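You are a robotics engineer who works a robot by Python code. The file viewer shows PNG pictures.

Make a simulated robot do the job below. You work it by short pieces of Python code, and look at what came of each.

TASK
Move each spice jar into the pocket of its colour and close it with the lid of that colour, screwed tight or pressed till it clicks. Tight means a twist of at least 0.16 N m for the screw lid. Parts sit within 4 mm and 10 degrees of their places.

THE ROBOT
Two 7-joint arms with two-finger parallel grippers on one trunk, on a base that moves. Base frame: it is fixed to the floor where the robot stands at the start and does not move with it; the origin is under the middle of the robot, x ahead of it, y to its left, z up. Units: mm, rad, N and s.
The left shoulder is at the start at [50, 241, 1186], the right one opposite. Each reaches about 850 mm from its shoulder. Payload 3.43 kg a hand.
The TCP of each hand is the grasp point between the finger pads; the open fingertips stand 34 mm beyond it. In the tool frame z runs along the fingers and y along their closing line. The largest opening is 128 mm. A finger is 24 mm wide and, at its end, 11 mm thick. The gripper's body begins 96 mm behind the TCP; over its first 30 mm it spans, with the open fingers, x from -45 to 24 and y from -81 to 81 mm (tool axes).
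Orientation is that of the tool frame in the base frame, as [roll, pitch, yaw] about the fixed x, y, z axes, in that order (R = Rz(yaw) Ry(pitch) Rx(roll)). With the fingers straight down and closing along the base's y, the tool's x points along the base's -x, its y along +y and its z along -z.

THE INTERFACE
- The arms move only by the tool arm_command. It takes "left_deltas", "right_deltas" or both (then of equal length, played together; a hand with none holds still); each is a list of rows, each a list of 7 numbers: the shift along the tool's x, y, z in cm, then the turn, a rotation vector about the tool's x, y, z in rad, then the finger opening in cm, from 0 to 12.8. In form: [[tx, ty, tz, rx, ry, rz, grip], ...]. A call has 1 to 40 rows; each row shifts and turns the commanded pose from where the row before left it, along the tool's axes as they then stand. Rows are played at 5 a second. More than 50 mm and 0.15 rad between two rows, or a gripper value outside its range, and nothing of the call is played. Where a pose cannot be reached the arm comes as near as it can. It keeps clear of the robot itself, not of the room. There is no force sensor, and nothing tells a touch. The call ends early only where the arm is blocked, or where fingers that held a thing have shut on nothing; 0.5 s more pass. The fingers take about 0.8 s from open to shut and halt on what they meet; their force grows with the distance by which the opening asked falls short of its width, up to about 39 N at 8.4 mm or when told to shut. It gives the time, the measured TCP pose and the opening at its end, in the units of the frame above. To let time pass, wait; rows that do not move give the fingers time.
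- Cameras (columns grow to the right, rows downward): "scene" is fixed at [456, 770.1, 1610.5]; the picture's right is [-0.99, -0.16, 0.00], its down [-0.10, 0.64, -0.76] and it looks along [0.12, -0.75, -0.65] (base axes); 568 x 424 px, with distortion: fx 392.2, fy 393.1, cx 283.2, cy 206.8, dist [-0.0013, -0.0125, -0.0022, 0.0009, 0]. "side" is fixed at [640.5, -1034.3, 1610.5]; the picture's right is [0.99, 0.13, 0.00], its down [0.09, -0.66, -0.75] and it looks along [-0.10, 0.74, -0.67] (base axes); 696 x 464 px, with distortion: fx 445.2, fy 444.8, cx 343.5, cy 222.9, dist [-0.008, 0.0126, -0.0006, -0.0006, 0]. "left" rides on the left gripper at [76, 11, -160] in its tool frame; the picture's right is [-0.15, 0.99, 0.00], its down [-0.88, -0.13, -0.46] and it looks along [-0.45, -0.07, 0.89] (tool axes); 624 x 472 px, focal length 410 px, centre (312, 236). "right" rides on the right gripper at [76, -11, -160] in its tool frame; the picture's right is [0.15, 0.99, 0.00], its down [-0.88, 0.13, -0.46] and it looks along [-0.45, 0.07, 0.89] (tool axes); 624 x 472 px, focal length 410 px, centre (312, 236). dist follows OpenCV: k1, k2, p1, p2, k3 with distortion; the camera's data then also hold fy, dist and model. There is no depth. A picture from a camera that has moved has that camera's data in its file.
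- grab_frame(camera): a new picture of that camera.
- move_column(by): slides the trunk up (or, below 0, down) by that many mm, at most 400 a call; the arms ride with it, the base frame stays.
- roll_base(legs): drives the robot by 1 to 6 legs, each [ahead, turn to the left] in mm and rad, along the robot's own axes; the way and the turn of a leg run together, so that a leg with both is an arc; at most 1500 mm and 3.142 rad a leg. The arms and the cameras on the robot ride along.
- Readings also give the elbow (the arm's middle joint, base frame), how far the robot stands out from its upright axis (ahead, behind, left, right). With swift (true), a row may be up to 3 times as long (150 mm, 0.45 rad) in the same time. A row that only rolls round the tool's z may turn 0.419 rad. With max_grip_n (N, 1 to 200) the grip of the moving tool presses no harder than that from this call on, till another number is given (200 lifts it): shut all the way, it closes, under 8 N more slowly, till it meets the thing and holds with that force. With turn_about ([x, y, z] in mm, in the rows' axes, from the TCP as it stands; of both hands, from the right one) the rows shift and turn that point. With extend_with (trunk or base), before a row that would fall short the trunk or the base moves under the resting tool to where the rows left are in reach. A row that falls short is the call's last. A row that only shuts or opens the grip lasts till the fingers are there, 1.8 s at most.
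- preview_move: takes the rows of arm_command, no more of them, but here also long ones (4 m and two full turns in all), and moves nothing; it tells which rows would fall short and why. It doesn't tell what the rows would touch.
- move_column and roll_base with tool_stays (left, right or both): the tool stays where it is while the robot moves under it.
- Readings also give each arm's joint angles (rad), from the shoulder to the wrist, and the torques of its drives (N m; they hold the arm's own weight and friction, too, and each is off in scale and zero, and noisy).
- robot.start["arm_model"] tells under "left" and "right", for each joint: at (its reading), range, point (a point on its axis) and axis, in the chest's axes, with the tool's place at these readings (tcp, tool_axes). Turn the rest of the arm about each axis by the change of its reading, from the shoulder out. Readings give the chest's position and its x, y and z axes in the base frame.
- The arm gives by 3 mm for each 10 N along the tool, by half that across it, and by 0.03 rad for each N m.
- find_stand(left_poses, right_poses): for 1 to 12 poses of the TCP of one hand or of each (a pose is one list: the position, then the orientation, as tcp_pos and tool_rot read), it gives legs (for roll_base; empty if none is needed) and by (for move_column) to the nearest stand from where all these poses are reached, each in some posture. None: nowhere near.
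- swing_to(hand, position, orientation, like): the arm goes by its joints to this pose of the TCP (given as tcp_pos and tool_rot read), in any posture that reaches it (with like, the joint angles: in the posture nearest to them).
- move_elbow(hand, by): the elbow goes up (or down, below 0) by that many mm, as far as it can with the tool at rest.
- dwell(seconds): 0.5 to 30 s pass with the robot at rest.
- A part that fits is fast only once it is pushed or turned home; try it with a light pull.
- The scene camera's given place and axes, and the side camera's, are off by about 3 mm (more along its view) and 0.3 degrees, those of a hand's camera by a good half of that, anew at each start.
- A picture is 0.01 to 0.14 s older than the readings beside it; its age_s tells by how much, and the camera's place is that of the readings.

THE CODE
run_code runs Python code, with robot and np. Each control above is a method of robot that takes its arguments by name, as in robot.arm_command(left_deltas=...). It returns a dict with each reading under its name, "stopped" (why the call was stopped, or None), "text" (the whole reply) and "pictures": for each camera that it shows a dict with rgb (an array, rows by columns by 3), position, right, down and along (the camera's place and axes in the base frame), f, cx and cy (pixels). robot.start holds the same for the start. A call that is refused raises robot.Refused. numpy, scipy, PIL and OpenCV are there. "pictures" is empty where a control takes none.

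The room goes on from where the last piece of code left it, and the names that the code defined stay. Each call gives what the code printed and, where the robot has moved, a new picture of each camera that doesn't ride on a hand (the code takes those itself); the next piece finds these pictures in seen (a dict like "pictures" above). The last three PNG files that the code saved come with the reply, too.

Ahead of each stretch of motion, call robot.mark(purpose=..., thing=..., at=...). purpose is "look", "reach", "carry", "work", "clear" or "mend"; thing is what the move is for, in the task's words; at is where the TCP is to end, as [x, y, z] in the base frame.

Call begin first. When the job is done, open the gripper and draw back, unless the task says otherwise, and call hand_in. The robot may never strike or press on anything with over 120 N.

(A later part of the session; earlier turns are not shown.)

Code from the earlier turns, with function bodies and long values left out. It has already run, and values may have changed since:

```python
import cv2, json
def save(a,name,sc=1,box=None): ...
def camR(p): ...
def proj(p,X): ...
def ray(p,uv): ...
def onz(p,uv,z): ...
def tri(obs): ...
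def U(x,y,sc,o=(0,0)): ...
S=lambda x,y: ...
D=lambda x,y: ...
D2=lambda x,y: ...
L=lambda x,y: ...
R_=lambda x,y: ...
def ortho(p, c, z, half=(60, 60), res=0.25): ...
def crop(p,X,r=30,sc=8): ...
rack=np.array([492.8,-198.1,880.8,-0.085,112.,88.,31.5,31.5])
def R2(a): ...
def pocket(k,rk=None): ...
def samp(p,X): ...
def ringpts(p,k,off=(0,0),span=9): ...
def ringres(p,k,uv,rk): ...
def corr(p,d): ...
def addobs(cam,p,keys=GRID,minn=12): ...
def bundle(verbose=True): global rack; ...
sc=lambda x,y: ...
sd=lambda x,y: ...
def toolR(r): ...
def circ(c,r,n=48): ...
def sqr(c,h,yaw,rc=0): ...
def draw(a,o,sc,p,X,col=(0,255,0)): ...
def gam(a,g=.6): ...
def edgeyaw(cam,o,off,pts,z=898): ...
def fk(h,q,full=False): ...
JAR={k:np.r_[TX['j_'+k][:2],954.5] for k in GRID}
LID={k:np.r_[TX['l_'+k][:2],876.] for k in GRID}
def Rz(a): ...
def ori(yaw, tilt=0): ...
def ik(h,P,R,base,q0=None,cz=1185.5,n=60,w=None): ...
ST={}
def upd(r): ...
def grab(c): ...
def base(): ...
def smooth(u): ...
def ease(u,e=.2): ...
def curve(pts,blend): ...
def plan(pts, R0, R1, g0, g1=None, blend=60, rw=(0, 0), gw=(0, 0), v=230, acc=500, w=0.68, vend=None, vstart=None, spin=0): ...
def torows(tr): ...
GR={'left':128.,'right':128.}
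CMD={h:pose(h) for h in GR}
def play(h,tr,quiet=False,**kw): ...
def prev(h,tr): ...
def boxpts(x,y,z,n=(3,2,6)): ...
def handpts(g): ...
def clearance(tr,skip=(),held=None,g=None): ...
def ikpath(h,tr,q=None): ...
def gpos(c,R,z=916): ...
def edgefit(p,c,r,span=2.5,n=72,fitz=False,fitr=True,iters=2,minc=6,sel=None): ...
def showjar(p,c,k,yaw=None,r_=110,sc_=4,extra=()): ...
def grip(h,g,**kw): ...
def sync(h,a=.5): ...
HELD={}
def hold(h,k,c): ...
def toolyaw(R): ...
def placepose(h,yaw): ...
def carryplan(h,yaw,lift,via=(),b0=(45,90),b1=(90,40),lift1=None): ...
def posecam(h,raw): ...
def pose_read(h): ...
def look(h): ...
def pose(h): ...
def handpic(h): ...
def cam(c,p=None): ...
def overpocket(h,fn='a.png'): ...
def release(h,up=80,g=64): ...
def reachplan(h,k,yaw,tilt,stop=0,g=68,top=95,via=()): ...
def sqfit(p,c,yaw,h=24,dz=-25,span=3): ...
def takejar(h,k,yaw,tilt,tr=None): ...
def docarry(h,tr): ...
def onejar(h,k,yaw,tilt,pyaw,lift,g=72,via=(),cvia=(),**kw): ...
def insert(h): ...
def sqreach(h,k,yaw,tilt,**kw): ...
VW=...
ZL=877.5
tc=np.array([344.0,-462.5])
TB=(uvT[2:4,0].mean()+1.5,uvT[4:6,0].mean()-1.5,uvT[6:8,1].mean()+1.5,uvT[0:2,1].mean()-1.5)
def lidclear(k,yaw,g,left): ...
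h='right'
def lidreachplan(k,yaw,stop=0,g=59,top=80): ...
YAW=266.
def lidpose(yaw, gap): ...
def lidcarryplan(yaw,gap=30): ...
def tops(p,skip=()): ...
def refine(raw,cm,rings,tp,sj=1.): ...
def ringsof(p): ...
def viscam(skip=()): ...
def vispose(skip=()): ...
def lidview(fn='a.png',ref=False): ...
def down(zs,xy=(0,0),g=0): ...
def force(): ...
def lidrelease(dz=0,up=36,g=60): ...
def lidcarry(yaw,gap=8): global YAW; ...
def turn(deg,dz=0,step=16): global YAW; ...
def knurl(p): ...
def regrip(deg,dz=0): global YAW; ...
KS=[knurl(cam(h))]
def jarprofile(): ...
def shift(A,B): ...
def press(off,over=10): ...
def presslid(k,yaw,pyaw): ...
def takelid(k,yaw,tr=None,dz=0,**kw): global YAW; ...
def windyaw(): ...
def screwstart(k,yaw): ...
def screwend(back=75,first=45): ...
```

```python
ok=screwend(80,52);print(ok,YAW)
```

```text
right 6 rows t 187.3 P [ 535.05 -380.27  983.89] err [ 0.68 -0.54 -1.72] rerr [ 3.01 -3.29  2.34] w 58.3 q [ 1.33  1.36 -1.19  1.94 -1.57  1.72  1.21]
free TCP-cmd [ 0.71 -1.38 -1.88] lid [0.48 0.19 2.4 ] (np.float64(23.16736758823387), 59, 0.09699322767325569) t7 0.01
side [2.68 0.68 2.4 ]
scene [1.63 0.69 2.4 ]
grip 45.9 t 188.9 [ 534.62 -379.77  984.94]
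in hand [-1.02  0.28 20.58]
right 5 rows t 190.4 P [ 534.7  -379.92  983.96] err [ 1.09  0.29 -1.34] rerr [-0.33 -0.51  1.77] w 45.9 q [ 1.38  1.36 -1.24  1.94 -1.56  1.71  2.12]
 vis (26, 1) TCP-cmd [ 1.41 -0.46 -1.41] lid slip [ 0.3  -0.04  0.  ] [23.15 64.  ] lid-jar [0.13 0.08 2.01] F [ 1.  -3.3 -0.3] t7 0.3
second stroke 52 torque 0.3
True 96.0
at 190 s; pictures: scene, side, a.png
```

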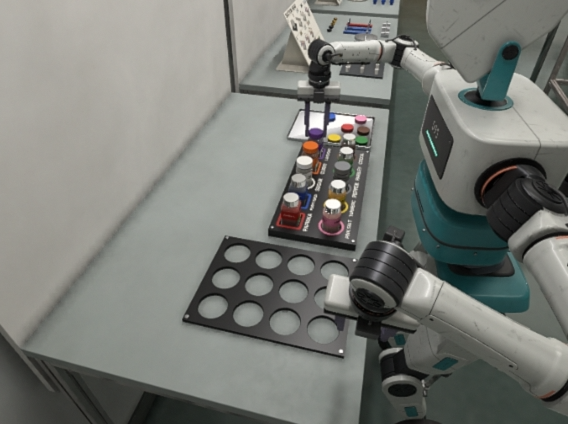

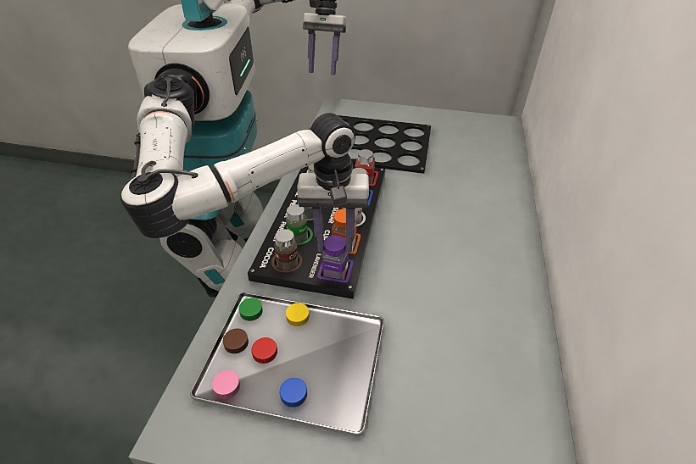

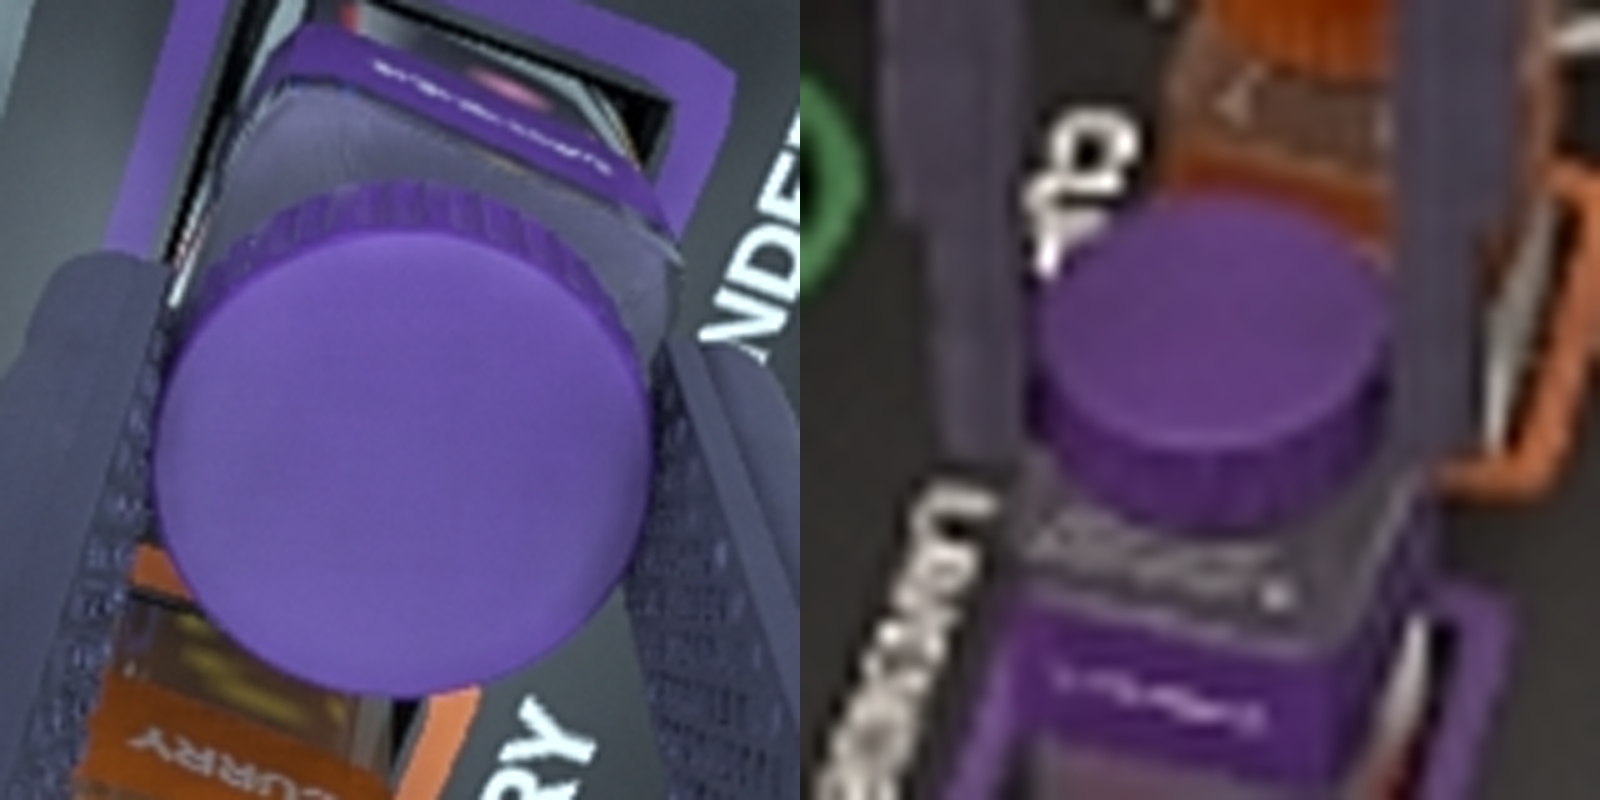

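```python
turn(10,0);lidview()
assert ST['right_joint torques'][6]>.25
lidrelease()
presslid('yellow',86,180)
```

```text
right 1 rows t 190.9 P [ 534.68 -380.56  983.18] err [ 1.24 -0.35 -2.12] rerr [ 0.81 -3.25 13.28] w 46.8 q [ 1.37  1.36 -1.24  1.94 -1.56  1.71  2.28]
 vis (38, 1) TCP-cmd [ 1.7  -1.47 -1.65] lid slip [-1.56 -0.    0.  ] [23.2 62. ] lid-jar [ 0.46 -0.86  1.78] F [-2.2 -1.4  0.4] t7 0.44
right 4 rows t 192.5 P [ 533.65 -380.14 1020.69] err [ 0.21  0.07 -0.61] rerr [ 0.31 -4.   -3.24] w 60.3 q [ 1.43  1.34 -1.18  1.93 -1.51  1.81  2.31]
closed purple (39, 1) [ 0.12  0.14 80.09] [23.04 56.    0.2 ]
plan 10 (np.float64(24.2), 'purple', 0) (array([1.35, 0.86, 1.01, 0.59, 1.26, 0.19, 0.7 ]), np.float64(0.0)) every row is in reach
right 10 rows t 195.8 P [ 474.02 -500.57  898.75] err [-0.78 -0.07 -0.75] rerr [ 0.9  -0.19  0.43] w 45.9 q [ 1.17  1.7  -1.38  1.9  -1.59  1.36  1.92]
lid [-0.88  0.4   0.35] [23.43 54.    0.12] in hand [-0.44  0.14 20.9 ]
plan 18 (np.float64(6.0), 'yellow', 16) (array([1.09, 0.85, 0.9 , 0.24, 1.27, 0.14, 1.08]), np.float64(0.0)) every row is in reach
right 17 rows t 199.6 P [ 447.95 -105.62 1003.46] err [ 1.01  0.48 -1.74] rerr [ 0.73  1.91 -4.39] w 45.9 q [ 1.59  0.65 -1.4   2.2  -1.44  1.71  1.65]
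 vis (48, 2) TCP-cmd [ 1.91 -0.12 -1.79] lid slip [ 0.03 -0.01 -0.  ] [23.44 57.  ] lid-jar [ 1.89 -0.11 21.21] F [0. 0. 0.] t7 0.02
 vis (47, 2) TCP-cmd [ 1.21 -0.01  7.65] lid slip [ 0.01  0.06 -0.  ] [23.51 60.  ] lid-jar [-0.08  0.07  1.85] F [  1.6   1.8 -23.4] t7 0.06
 vis (47, 2) TCP-cmd [ 1.15 -0.3  -2.77] lid slip [-0.04  0.    0.  ] [23.51 56.  ] lid-jar [-0.23 -0.21  4.08] F [ 0.7 -0.5  2.9] t7 0.01
lifted 2.2 jar stayed behind by (np.float64(-0.2), 0.523997962474823)
Traceback (most recent call last):
  File "code53", line 5, in <module>
    presslid('yellow',86,180)
    ~~~~~~~~^^^^^^^^^^^^^^^^^
  File "code50", line 30, in presslid
    assert ok
           ^^
AssertionError
at 202 s; pictures: scene, side, b.png, a.png
```

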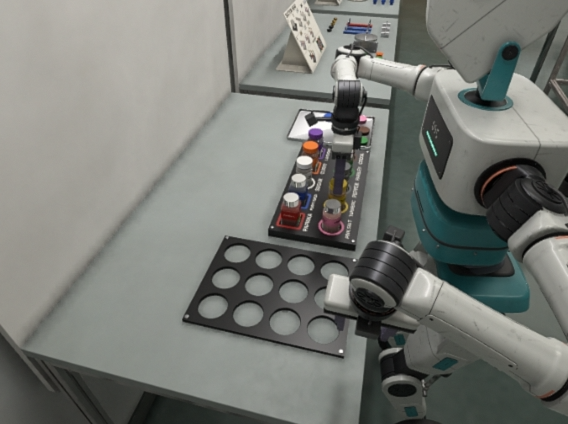

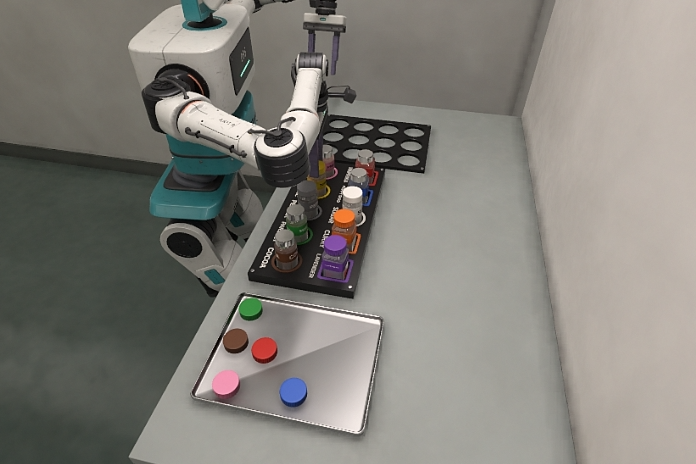

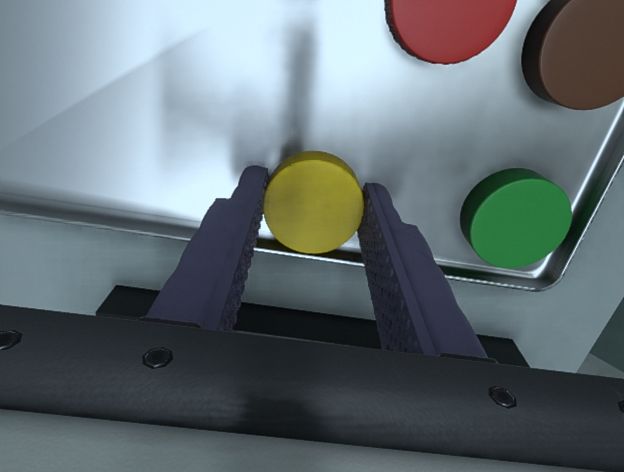

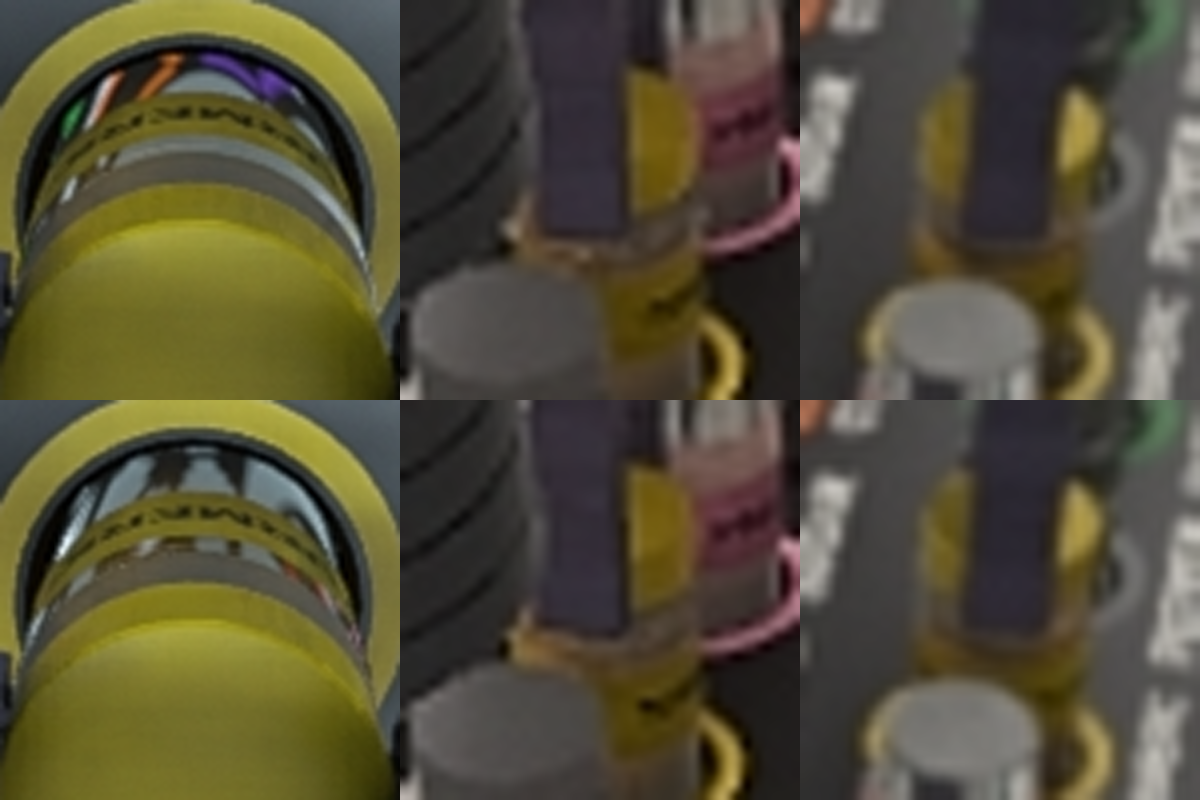

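```python
A=jarprofile();I0=[cam(c) for c in(h,'side','scene')];o=HELD[h]['off'].copy()
down([-3.5]);o1=lidview();B=jarprofile();I1=[cam(c) for c in(h,'side','scene')];print(o1-o,shift(A,B))
c=JAR['yellow']-[0,0,25]
save(np.vstack([np.hstack([cv2.resize(I[0]['rgb'][105:205,265:365],None,fx=4,fy=4,interpolation=cv2.INTER_CUBIC),crop(I[1],c,20,10)[0],crop(I[2],c,20,10)[0]]) for I in(I0,I1)]),'a.png')
```

```text
vis (48, 2) TCP-cmd [ 1.4  -0.04 -2.32] lid slip [-0.06 -0.    0.  ] [23.49 49.  ] lid-jar [0.09 0.05 8.02] F [ 0.5 -0.6  2.4] t7 -0.04
[0.32 0.26 3.95] (np.float64(0.0), 0.9859740734100342)
at 202 s; pictures: scene, side, a.png
```

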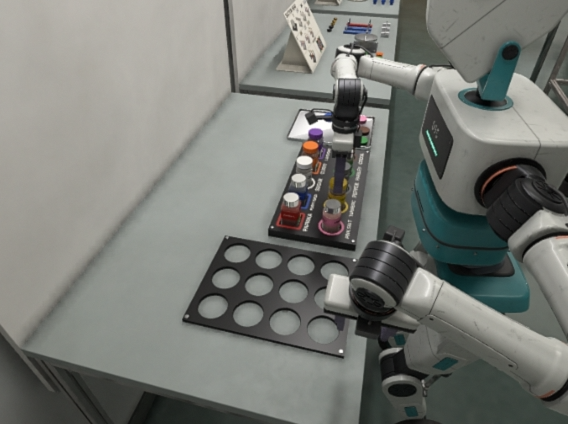

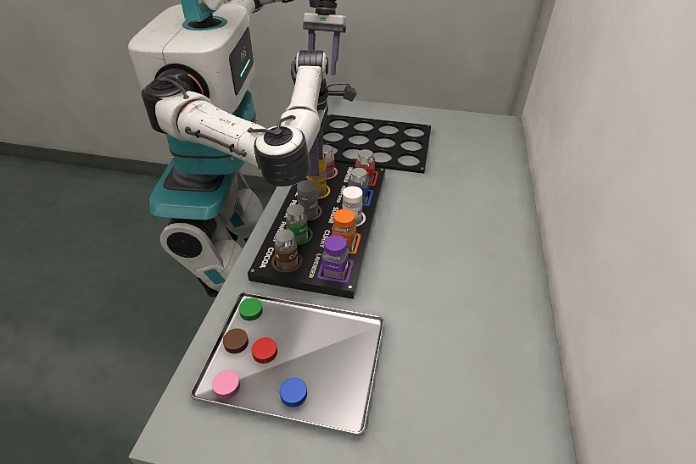

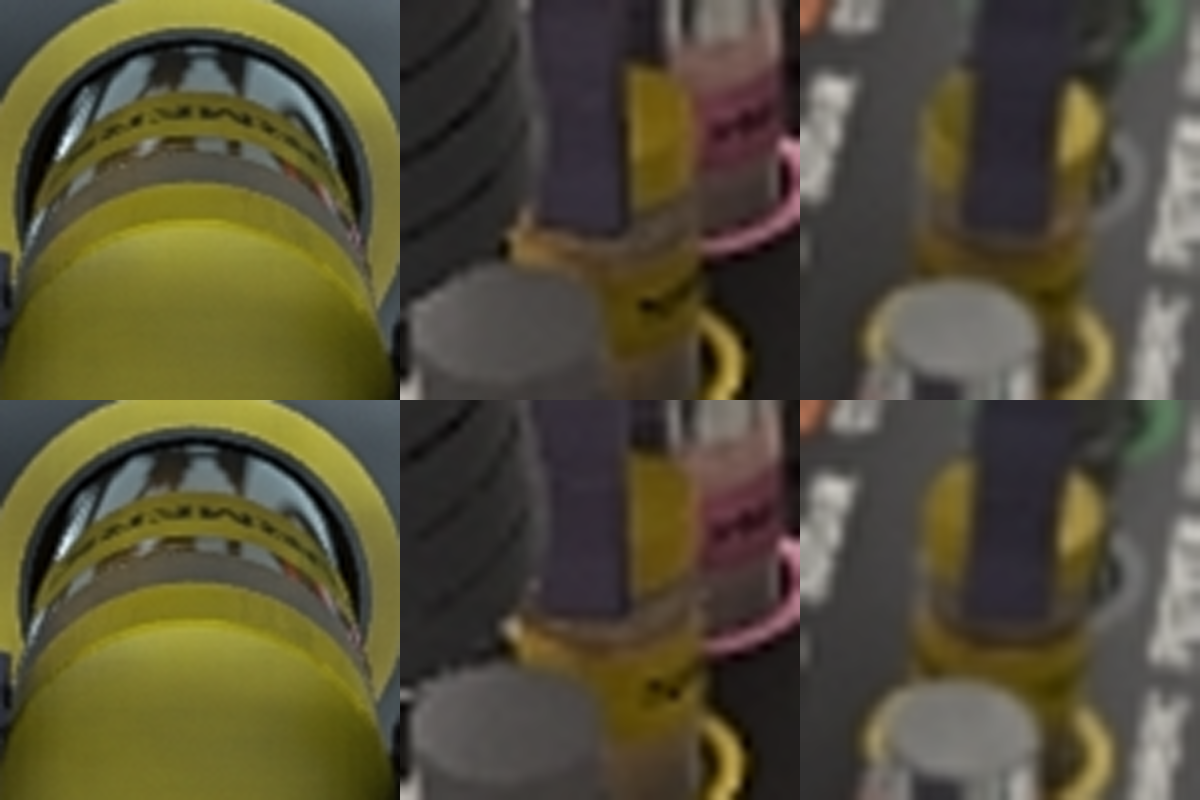

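```python
lidrelease(-6.7)
def press(off,over=10):
    k=HELD[h]['k'];assert np.linalg.norm(off[:2])<2.6
    robot.mark(purpose='work',thing=k+' lid',at=(pose(h)[0]-[0,0,off[2]-2.4]).tolist())
    d=off[2]-2.2
    down([d*.3,d*.7,d+1,d+over*.7,d+over],xy=-.7*off[:2]);o=lidview()
    A=jarprofile();I0=[cam(c) for c in(h,'side','scene')]
    assert abs(o[2]-2.2)<1.8
    e=over+o[2]-2.2
    down([-e*.8,-e-5.7]);o1=lidview()
    B=jarprofile();I1=[cam(c) for c in(h,'side','scene')];sf=shift(A,B);print('lifted',round(o1[2]-o[2],1),'jar stayed behind by',sf)
    c=JAR[k]-[0,0,25]
    save(np.vstack([np.hstack([cv2.resize(I[0]['rgb'][105:205,265:365],None,fx=4,fy=4,interpolation=cv2.INTER_CUBIC),crop(I[1],c,20,10)[0],crop(I[2],c,20,10)[0]]) for I in(I0,I1)]),'a.png')
    return abs(sf[0])<1.1 and o1[2]-o[2]>3,o1[2]-o[2]
print(screwstart('blue',288))
if HELD[h]['off'][2]<4.2 and ST['right_joint torques'][6]<.2: print(screwend(80,57),YAW)
```

```text
right 5 rows t 203.7 P [ 446.93 -105.55 1020.37] err [ 1.32  0.47 -1.47] rerr [ 1.01  1.56 -3.33] w 59.6 q [ 1.62  0.64 -1.36  2.2  -1.4   1.74  1.66]
closed yellow (50, 2) [-0.27  0.08 80.09] [23.47 50.    0.11]
plan 21 (np.float64(24.5), 'yellow', 0) (array([0.95, 0.92, 0.76, 0.23, 1.25, 0.16, 0.82]), np.float64(0.0)) every row is in reach
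right 21 rows t 209.5 P [ 505.28 -665.99  899.38] err [ 2.36 -0.63 -0.12] rerr [-1.01  0.58  0.05] w 46.2 q [ 1.22  1.56 -1.38  1.19 -1.51  1.41 -2.18]
lid [1.8  1.25 0.73] [23.11 58.    0.1 ] in hand [ 1.98  0.06 21.15]
place yaw 413.0
plan 22 (np.float64(6.0), 'blue', 20) (array([1.09, 0.99, 0.89, 0.56, 1.25, 0.17, 0.19]), np.float64(0.0)) every row is in reach
right 21 rows t 214.2 P [ 558.25 -115.63 1003.48] err [-0.52 -0.29 -1.97] rerr [ 3.01 -2.53  0.26] w 46.2 q [ 1.55  0.62 -1.38  1.82 -1.54  1.75 -2.78]
 vis (54, 2) TCP-cmd [ 0.06 -1.7  -1.34] lid slip [ 0.01  0.18 -0.  ] [23.39 45.  ] lid-jar [ 0.12 -1.66 21.66] F [0. 0. 0.] t7 -0.03
 vis (56, 2) TCP-cmd [ 0.19 -1.15  0.6 ] lid slip [-0.09 -0.    0.  ] [23.27 50.  ] lid-jar [0.14 0.05 5.74] F [-0.5 -0.2 -1.5] t7 0.04
right 17 rows t 218.9 P [ 555.95 -114.23  985.37] err [-1.1  -0.39  0.36] rerr [-4.83 -2.3  -5.21] w 46.2 q [ 1.53  0.61 -1.4   1.83 -1.57  1.73  2.65]
 vis (60, 1) TCP-cmd [-0.44 -0.62  0.4 ] lid slip [-0.16  0.18 -0.  ] [23.12 59.  ] lid-jar [-0.48  0.39  2.97] F [-0.7  0.2 -4.1] t7 0.05
310
right 6 rows t 220.7 P [ 555.8  -114.99  984.44] err [-1.7   0.78 -1.57] rerr [-3.77 -1.74  5.82] w 58.3 q [ 1.52  0.62 -1.4   1.84 -1.57  1.72  1.24]
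free TCP-cmd [-0.33 -0.22 -2.04] lid [-0.39  0.43  2.4 ] (np.float64(23.617041526915873), 55, 0.10613898201846794) t7 0.05
side [ 0.57 -1.86  2.4 ]
scene [ 1.7  -0.45  2.4 ]
grip 46.2 t 222.3 [ 556.47 -114.65  983.75]
in hand [ 0.04  0.18 20.36]
right 5 rows t 223.8 P [ 555.98 -114.37  983.99] err [-1.53  1.36 -1.72] rerr [-0.94 -2.85 12.62] w 46.3 q [ 1.51  0.62 -1.39  1.84 -1.58  1.72  2.23]
 vis (80, 1) TCP-cmd [-0.14  0.28 -2.01] lid slip [ 0.16 -0.02  0.  ] [23.22 59.  ] lid-jar [-0.22  1.26  2.04] F [-0.6 -3.7  2. ] t7 0.29
second stroke 57 torque 0.29
True 126.0
at 224 s; pictures: scene, side, b.png, a.png
```

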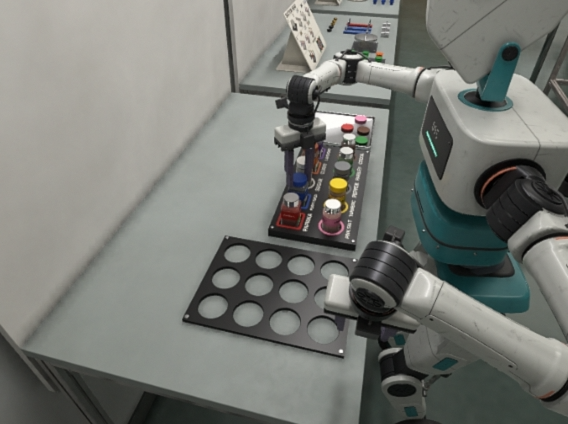

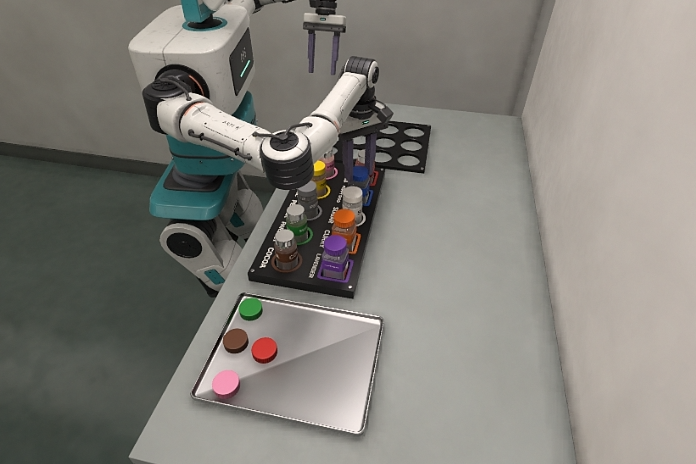

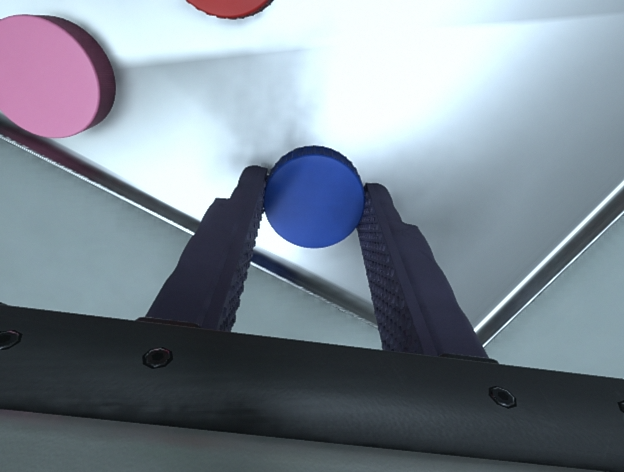

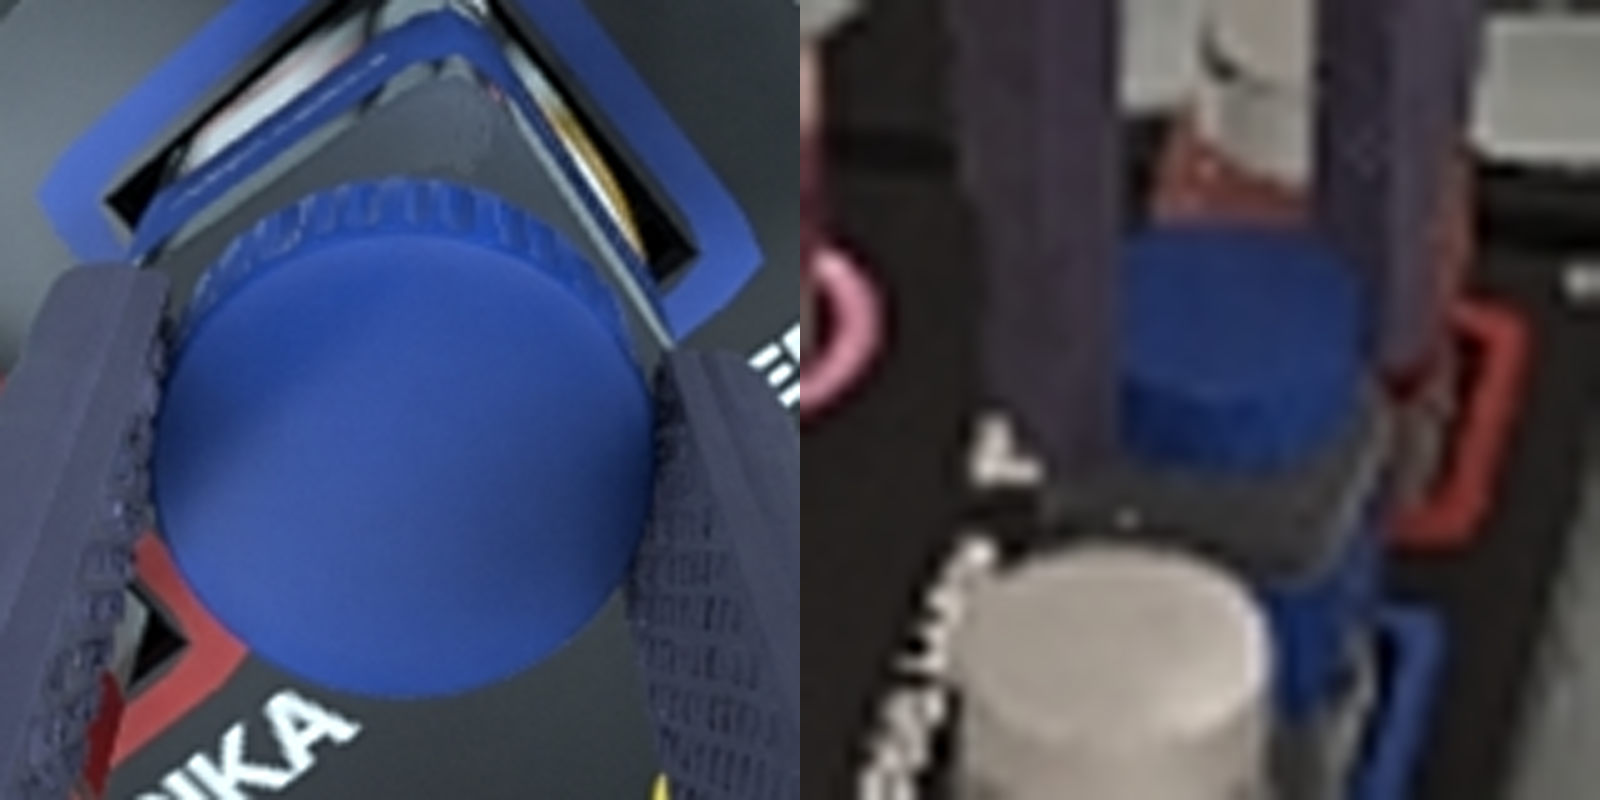

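```python
turn(6,0);lidview()
assert ST['right_joint torques'][6]>.25
lidrelease();sync(h,.3)
presslid('pink',87,205)
```

```text
right 1 rows t 224.4 P [ 555.99 -114.63  983.99] err [-1.53  1.1  -1.72] rerr [-0.45 -1.87 15.12] w 46.6 q [ 1.51  0.62 -1.39  1.84 -1.58  1.73  2.33]
 vis (80, 1) TCP-cmd [ 0.11 -0.01 -2.03] lid slip [ 0.07  0.09 -0.  ] [23.24 52.  ] lid-jar [0.01 1.   2.02] F [ 0.2 -1.9  0.7] t7 0.4
right 4 rows t 225.8 P [ 556.75 -115.67 1021.58] err [-0.77  0.06 -0.13] rerr [-1.24 -3.09  0.49] w 60.7 q [ 1.58  0.61 -1.35  1.82 -1.51  1.79  2.34]
closed blue (92, 2) [-0.41  0.08 80.09] [23.1  59.    0.12]
plan 19 (np.float64(24.3), 'blue', 0) (array([0.9 , 0.6 , 0.8 , 0.38, 1.33, 0.11, 0.67]), np.float64(0.0)) every row is in reach
right 19 rows t 231.2 P [ 380.11 -666.46  898.35] err [-0.41 -0.88 -1.15] rerr [-2.05  2.48  2.95] w 45.5 q [ 1.49  1.95 -1.69  1.56 -1.54  1.38  1.31]
lid [-0.55  0.12  0.11] [23.31 65.    0.09] in hand [-1.04  0.14 20.74]
plan 22 (np.float64(6.0), 'pink', 20) (array([1.1 , 0.57, 0.89, 0.13, 1.33, 0.12, 1.51]), np.float64(0.0)) every row is in reach
right 21 rows t 235.8 P [ 455.27  -17.46 1005.24] err [-0.89  0.64  0.2 ] rerr [ 1.24 -2.58  2.91] w 45.5 q [ 1.63  0.34 -1.45  1.99 -1.46  1.68  1.29]
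 vis (46, 0) TCP-cmd [ 0.51 -0.08 -0.22] lid slip [-0.44  0.01 -0.  ] [23.19 60.  ] lid-jar [ 0.59 -0.07 22.78] F [0. 0. 0.] t7 0.02
 vis (42, 0) TCP-cmd [ 0.6  -0.14  9.83] lid slip [-0.37  0.   -0.  ] [23.25 59.  ] lid-jar [ 0.26 -0.07  2.24] F [  0.6   2.5 -25.7] t7 -0.04
 vis (52, 0) TCP-cmd [ 0.53 -0.21 -1.46] lid slip [-0.43 -0.01 -0.  ] [23.22 56.  ] lid-jar [ 0.16 -0.15  6.7 ] F [-0.2  0.8  3.3] t7 0.0
lifted 4.5 jar stayed behind by (np.float64(-0.2), 0.46848294138908386)
right 5 rows t 239.8 P [ 455.02  -18.35 1021.04] err [-0.72 -0.3  -0.01] rerr [ 0.57 -1.5   1.17] w 60.6 q [ 1.66  0.34 -1.42  1.98 -1.43  1.71  1.29]
closed pink (61, 1) [ 1.35 -0.31 80.09] [23.26 64.    0.09]
at 240 s; pictures: scene, side, b.png, a.png
```

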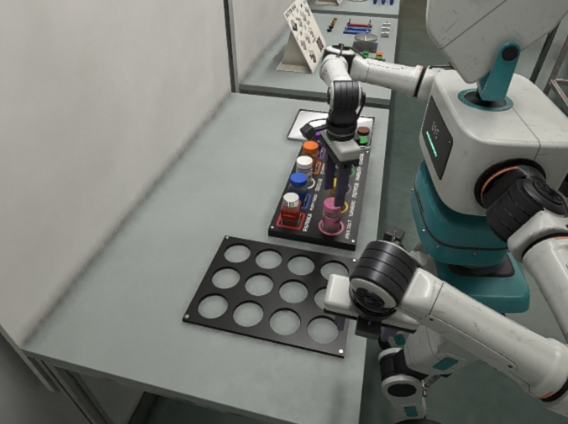

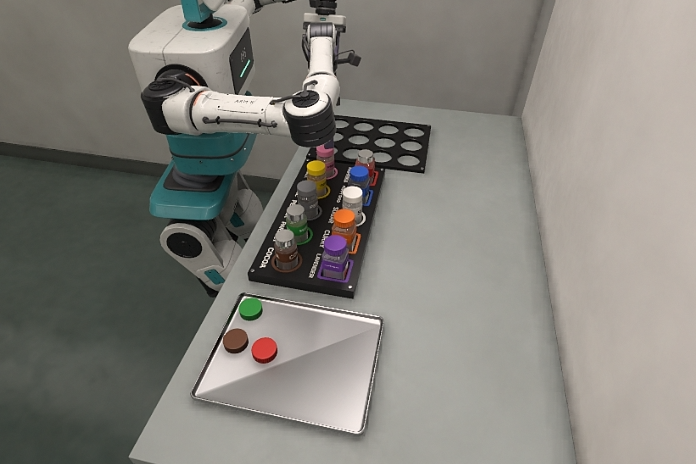

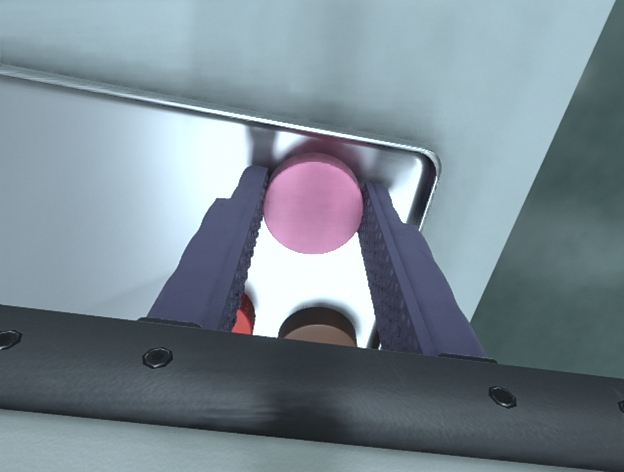

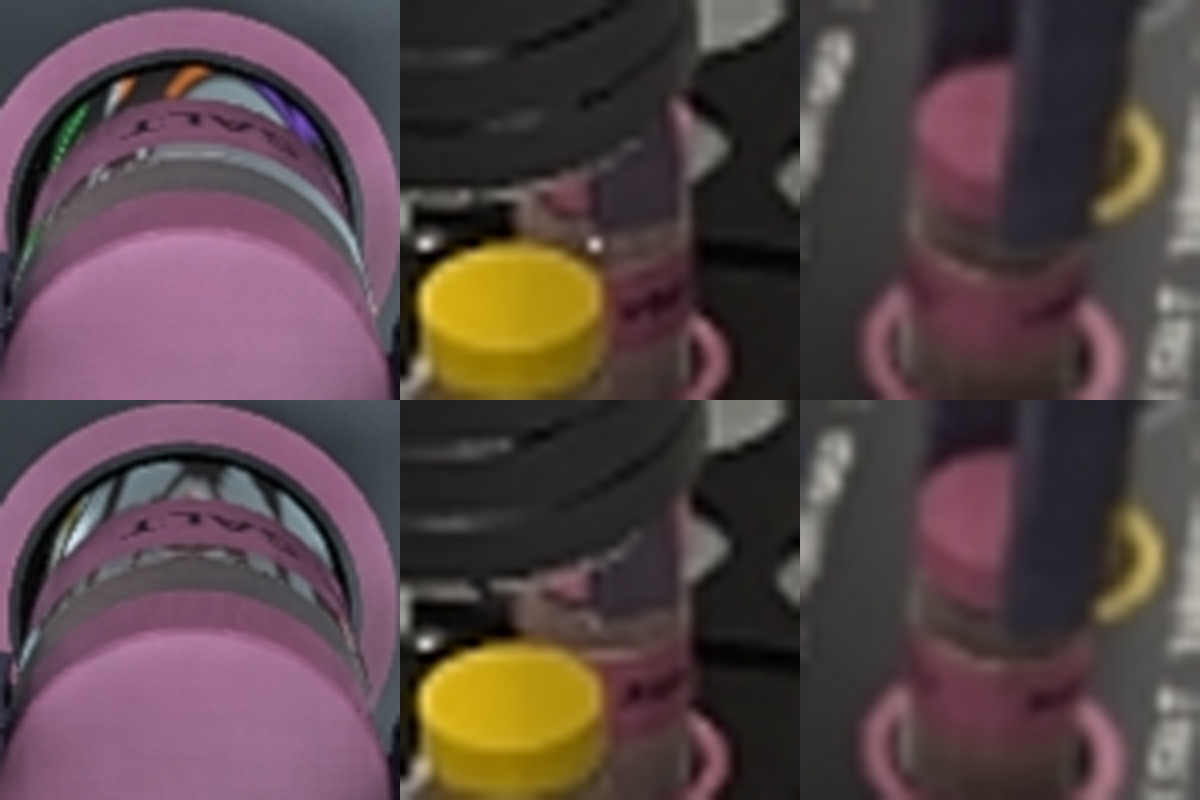

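```python
print(screwstart('red',322))
if HELD[h]['off'][2]<4.2 and ST['right_joint torques'][6]<.2: print(screwend(80,62),YAW)
```

```text
plan 22 (np.float64(24.0), 'pink', 0) (array([0.9 , 0.7 , 0.84, 0.19, 1.29, 0.13, 0.5 ]), np.float64(0.0)) every row is in reach
right 22 rows t 246.1 P [ 429.79 -589.54  897.36] err [-0.46 -0.02 -2.14] rerr [ 1.18  3.98 -3.1 ] w 46.5 q [ 1.41  1.85 -1.61  1.75 -1.56  1.37 -2.5 ]
lid [ 0.14 -0.32 -0.49] [23.21 63.    0.12] in hand [-0.73  0.16 20.34]
place yaw 417.0
plan 19 (np.float64(6.0), 'red', 17) (array([1.13, 0.7 , 0.92, 0.4 , 1.3 , 0.15, 0.2 ]), np.float64(0.0)) every row is in reach
right 18 rows t 250.3 P [ 565.23  -29.42 1004.11] err [-0.62 -0.07 -0.53] rerr [0.11 2.46 0.19] w 46.5 q [ 1.59  0.34 -1.43  1.62 -1.54  1.72 -2.78]
 vis (28, 1) TCP-cmd [ 0.34 -0.93 -1.27] lid slip [-0.01 -0.03 -0.  ] [23.28 52.  ] lid-jar [ 0.3  -0.95 21.73] F [0. 0. 0.] t7 0.04
 vis (28, 1) TCP-cmd [ 0.17 -0.02 -0.42] lid slip [-0.01 -0.11 -0.  ] [23.24 56.  ] lid-jar [-0.07  0.65  4.66] F [-0.2 -1.3  0.3] t7 -0.02
right 17 rows t 255.1 P [565.86 -27.95 985.1 ] err [-0.39  0.82  0.97] rerr [-0.15  0.15 -1.03] w 46.5 q [ 1.57  0.34 -1.46  1.62 -1.57  1.68  2.63]
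 vis (45, 1) TCP-cmd [ 0.01 -0.19  0.37] lid slip [-0.02 -0.02 -0.  ] [23.24 57.  ] lid-jar [-0.21  0.32  2.86] F [ 2.7  0.3 -2.9] t7 0.05
310
right 6 rows t 257.0 P [566.04 -26.29 985.31] err [0.01 1.78 0.18] rerr [-0.5  -5.24 -0.04] w 58.1 q [ 1.57  0.34 -1.46  1.62 -1.57  1.69  1.24]
free TCP-cmd [ 0.74  0.16 -0.31] lid [-0.79  0.34  2.4 ] (np.float64(23.55671935334998), 59, 0.0924184941637698) t7 0.03
side [-0.23  0.87  2.4 ]
scene [ 0.69 -1.18  2.4 ]
grip 46.1 t 258.6 [566.07 -26.23 985.  ]
in hand [-1.6  0.2 20.6]
right 5 rows t 260.2 P [564.72 -27.47 983.68] err [-0.64  2.11 -1.16] rerr [-2.42  0.98  8.58] w 45.8 q [ 1.56  0.34 -1.45  1.62 -1.57  1.69  2.31]
 vis (46, 2) TCP-cmd [ 0.58  0.87 -1.28] lid slip [ 0.55 -0.05  0.  ] [23.51 47.  ] lid-jar [-1.26  1.03  1.64] F [ 0.2 -0.6 -0.5] t7 0.39
second stroke 62 torque 0.39
True 125.0
at 260 s; pictures: scene, side, b.png, a.png
```

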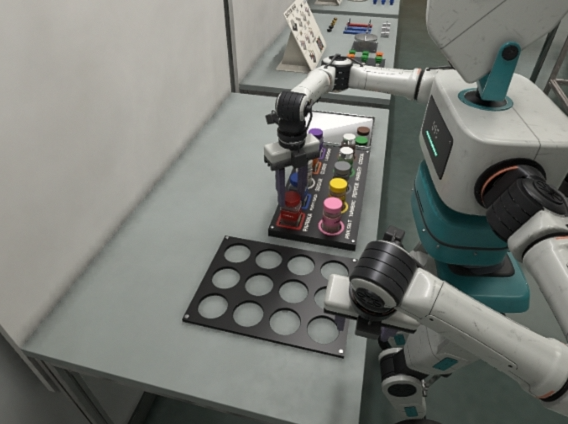

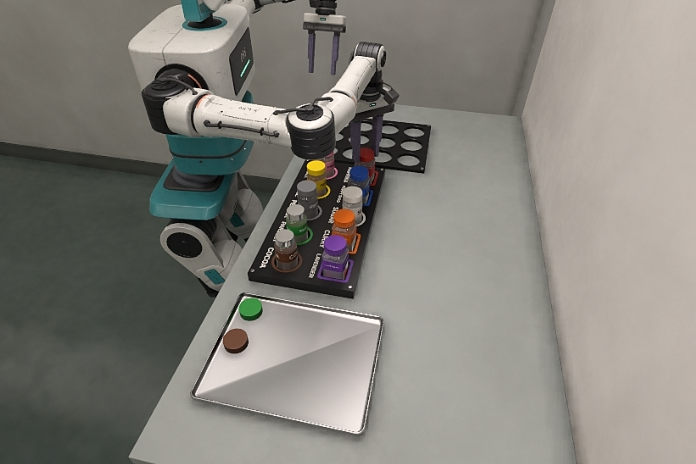

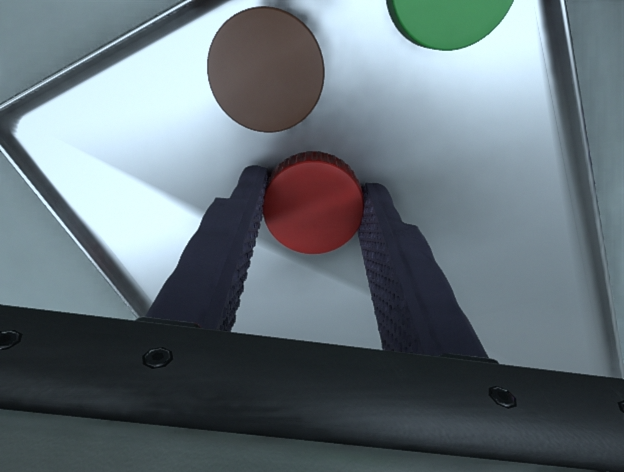

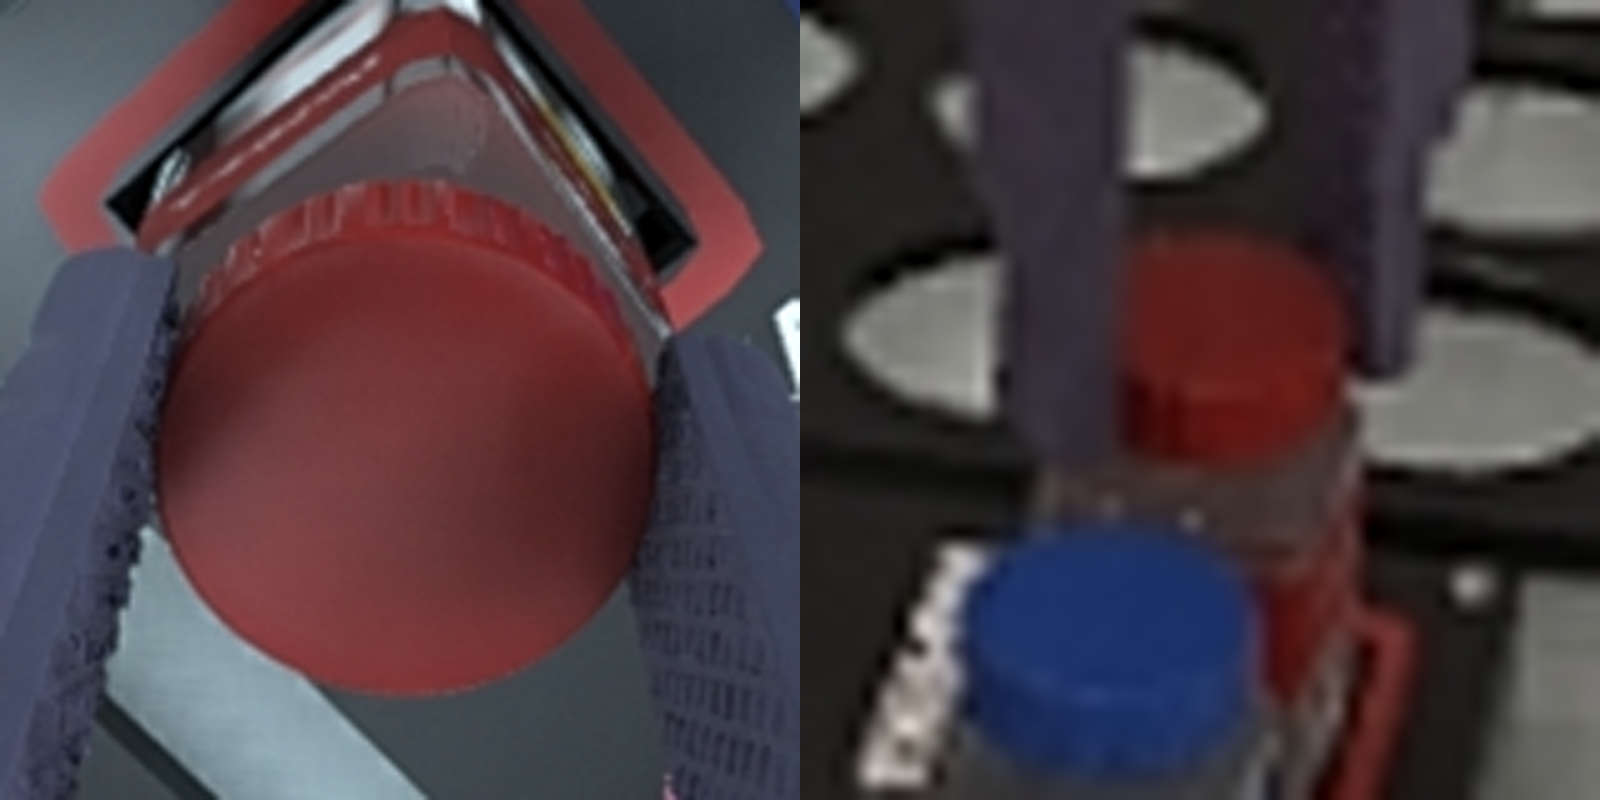

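```python
lidrelease();sync(h,.3)
tr=lidreachplan('brown',176)
assert clearance(tr)[0]>12 and 'every row' in prev(h,tr)
assert takelid('brown',176,tr,max_grip_n=200)
PB=cam(h)
ok,up=press(lidcarry(190));assert ok
lidrelease(-up-.7)
PC=cam(h)
save(np.hstack([PB['rgb'],PC['rgb']]),'c.png',1.5)
```

```text
right 4 rows t 261.9 P [ 564.77  -29.57 1020.36] err [-0.59  0.01 -0.48] rerr [-2.75  0.7  -1.6 ] w 60.2 q [ 1.62  0.33 -1.41  1.61 -1.52  1.75  2.32]
closed red (65, 2) [-0.62  0.1  80.09] [23.15 52.    0.19]
plan 19 (np.float64(23.2), 'red', 0) (array([0.88, 0.5 , 0.8 , 0.27, 1.28, 0.11, 0.69]), np.float64(0.0)) every row is in reach
right 19 rows t 266.9 P [ 371.43 -575.93  898.53] err [ 1.51  0.7  -0.97] rerr [-1.94 -2.13  1.03] w 45.9 q [ 1.52  2.05 -1.71  1.94 -1.62  1.39  0.04]
lid [1.7  0.34 0.22] [24.99 29.    0.52] in hand [ 0.17  0.31 20.81]
Traceback (most recent call last):
  File "code58", line 5, in <module>
    assert takelid('brown',176,tr,max_grip_n=200)
           ~~~~~~~^^^^^^^^^^^^^^^^^^^^^^^^^^^^^^^
AssertionError
at 267 s; pictures: scene, side, b.png
```

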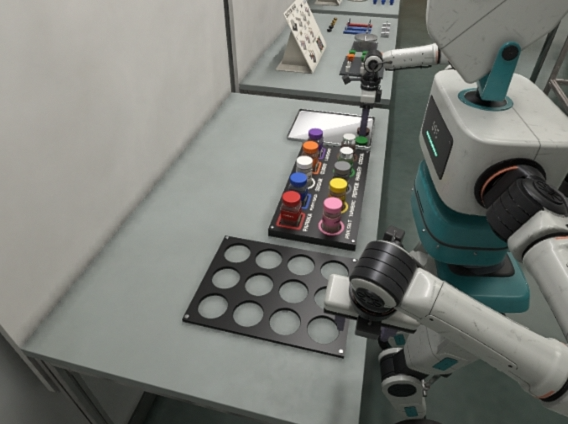

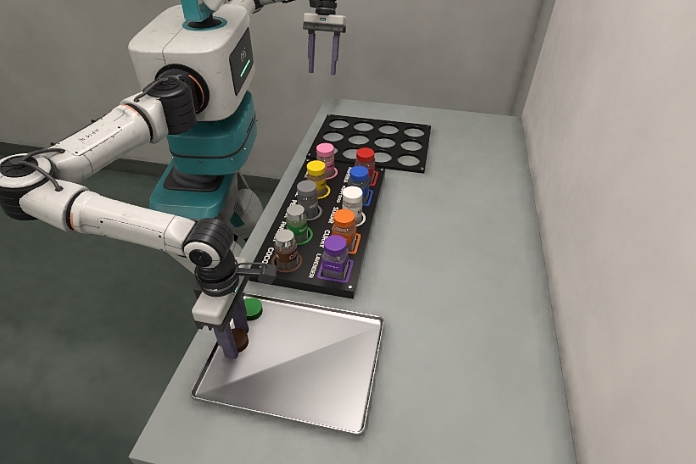

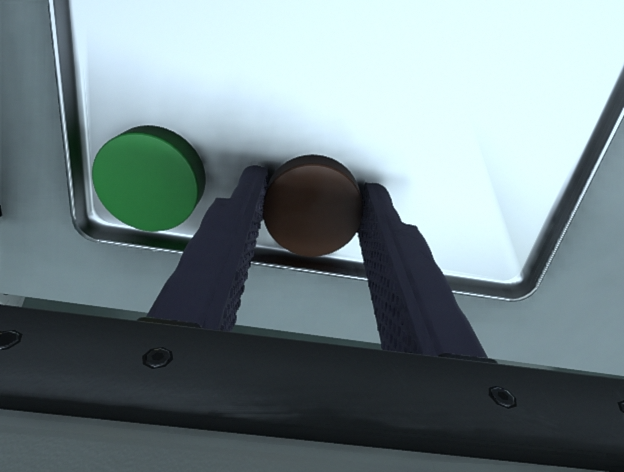

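```python
PB=cam(h);P,R=pose(h);pg=dict(PB);pg['rgb']=gam(PB['rgb'],.5)
f=edgefit(pg,P+R@[-3,.1,20.8],23.3,span=1.8);print(f,R.T@(f[0]-P))
HELD[h].update(top=R.T@(f[0]-P),r=f[1],pts=(circ(f[0]-[0,0,15],23.5,16)-P)@R)
a,o=crop(pg,f[0],70,5);draw(a,o,5,pg,circ(f[0],f[1]))
fg=edgefit(PB,LID['green']+[0,0,.5],23.3);print(fg)
b,o=crop(pg,fg[0]-[8,-8,5],87,4);draw(b,o,4,pg,circ(fg[0],fg[1]))
Q=np.array([[90,TB[3]],[TB[0],TB[3]],[TB[0],-90]])@R2(rack[3]).T+tc
draw(b,o,4,pg,np.c_[Q,[870]*3],(255,0,0))
save(np.hstack([a[:696],b]),'a.png')
save(np.hstack([gam(ortho(v,(375,-500),870,(50,50),0.2),.6) for v in[PB,VW['r0'],VW['r1']]]),'b.png')
```

```text
(array([ 369.05, -575.95,  877.72]), np.float64(23.126476048835162), 51, 0.09917164467777795) [-2.42  0.15 20.8 ]
(array([ 376.76, -499.64,  878.  ]), np.float64(23.240376152213546), 62, 0.1330913963341107)
at 267 s; pictures: a.png, b.png
```

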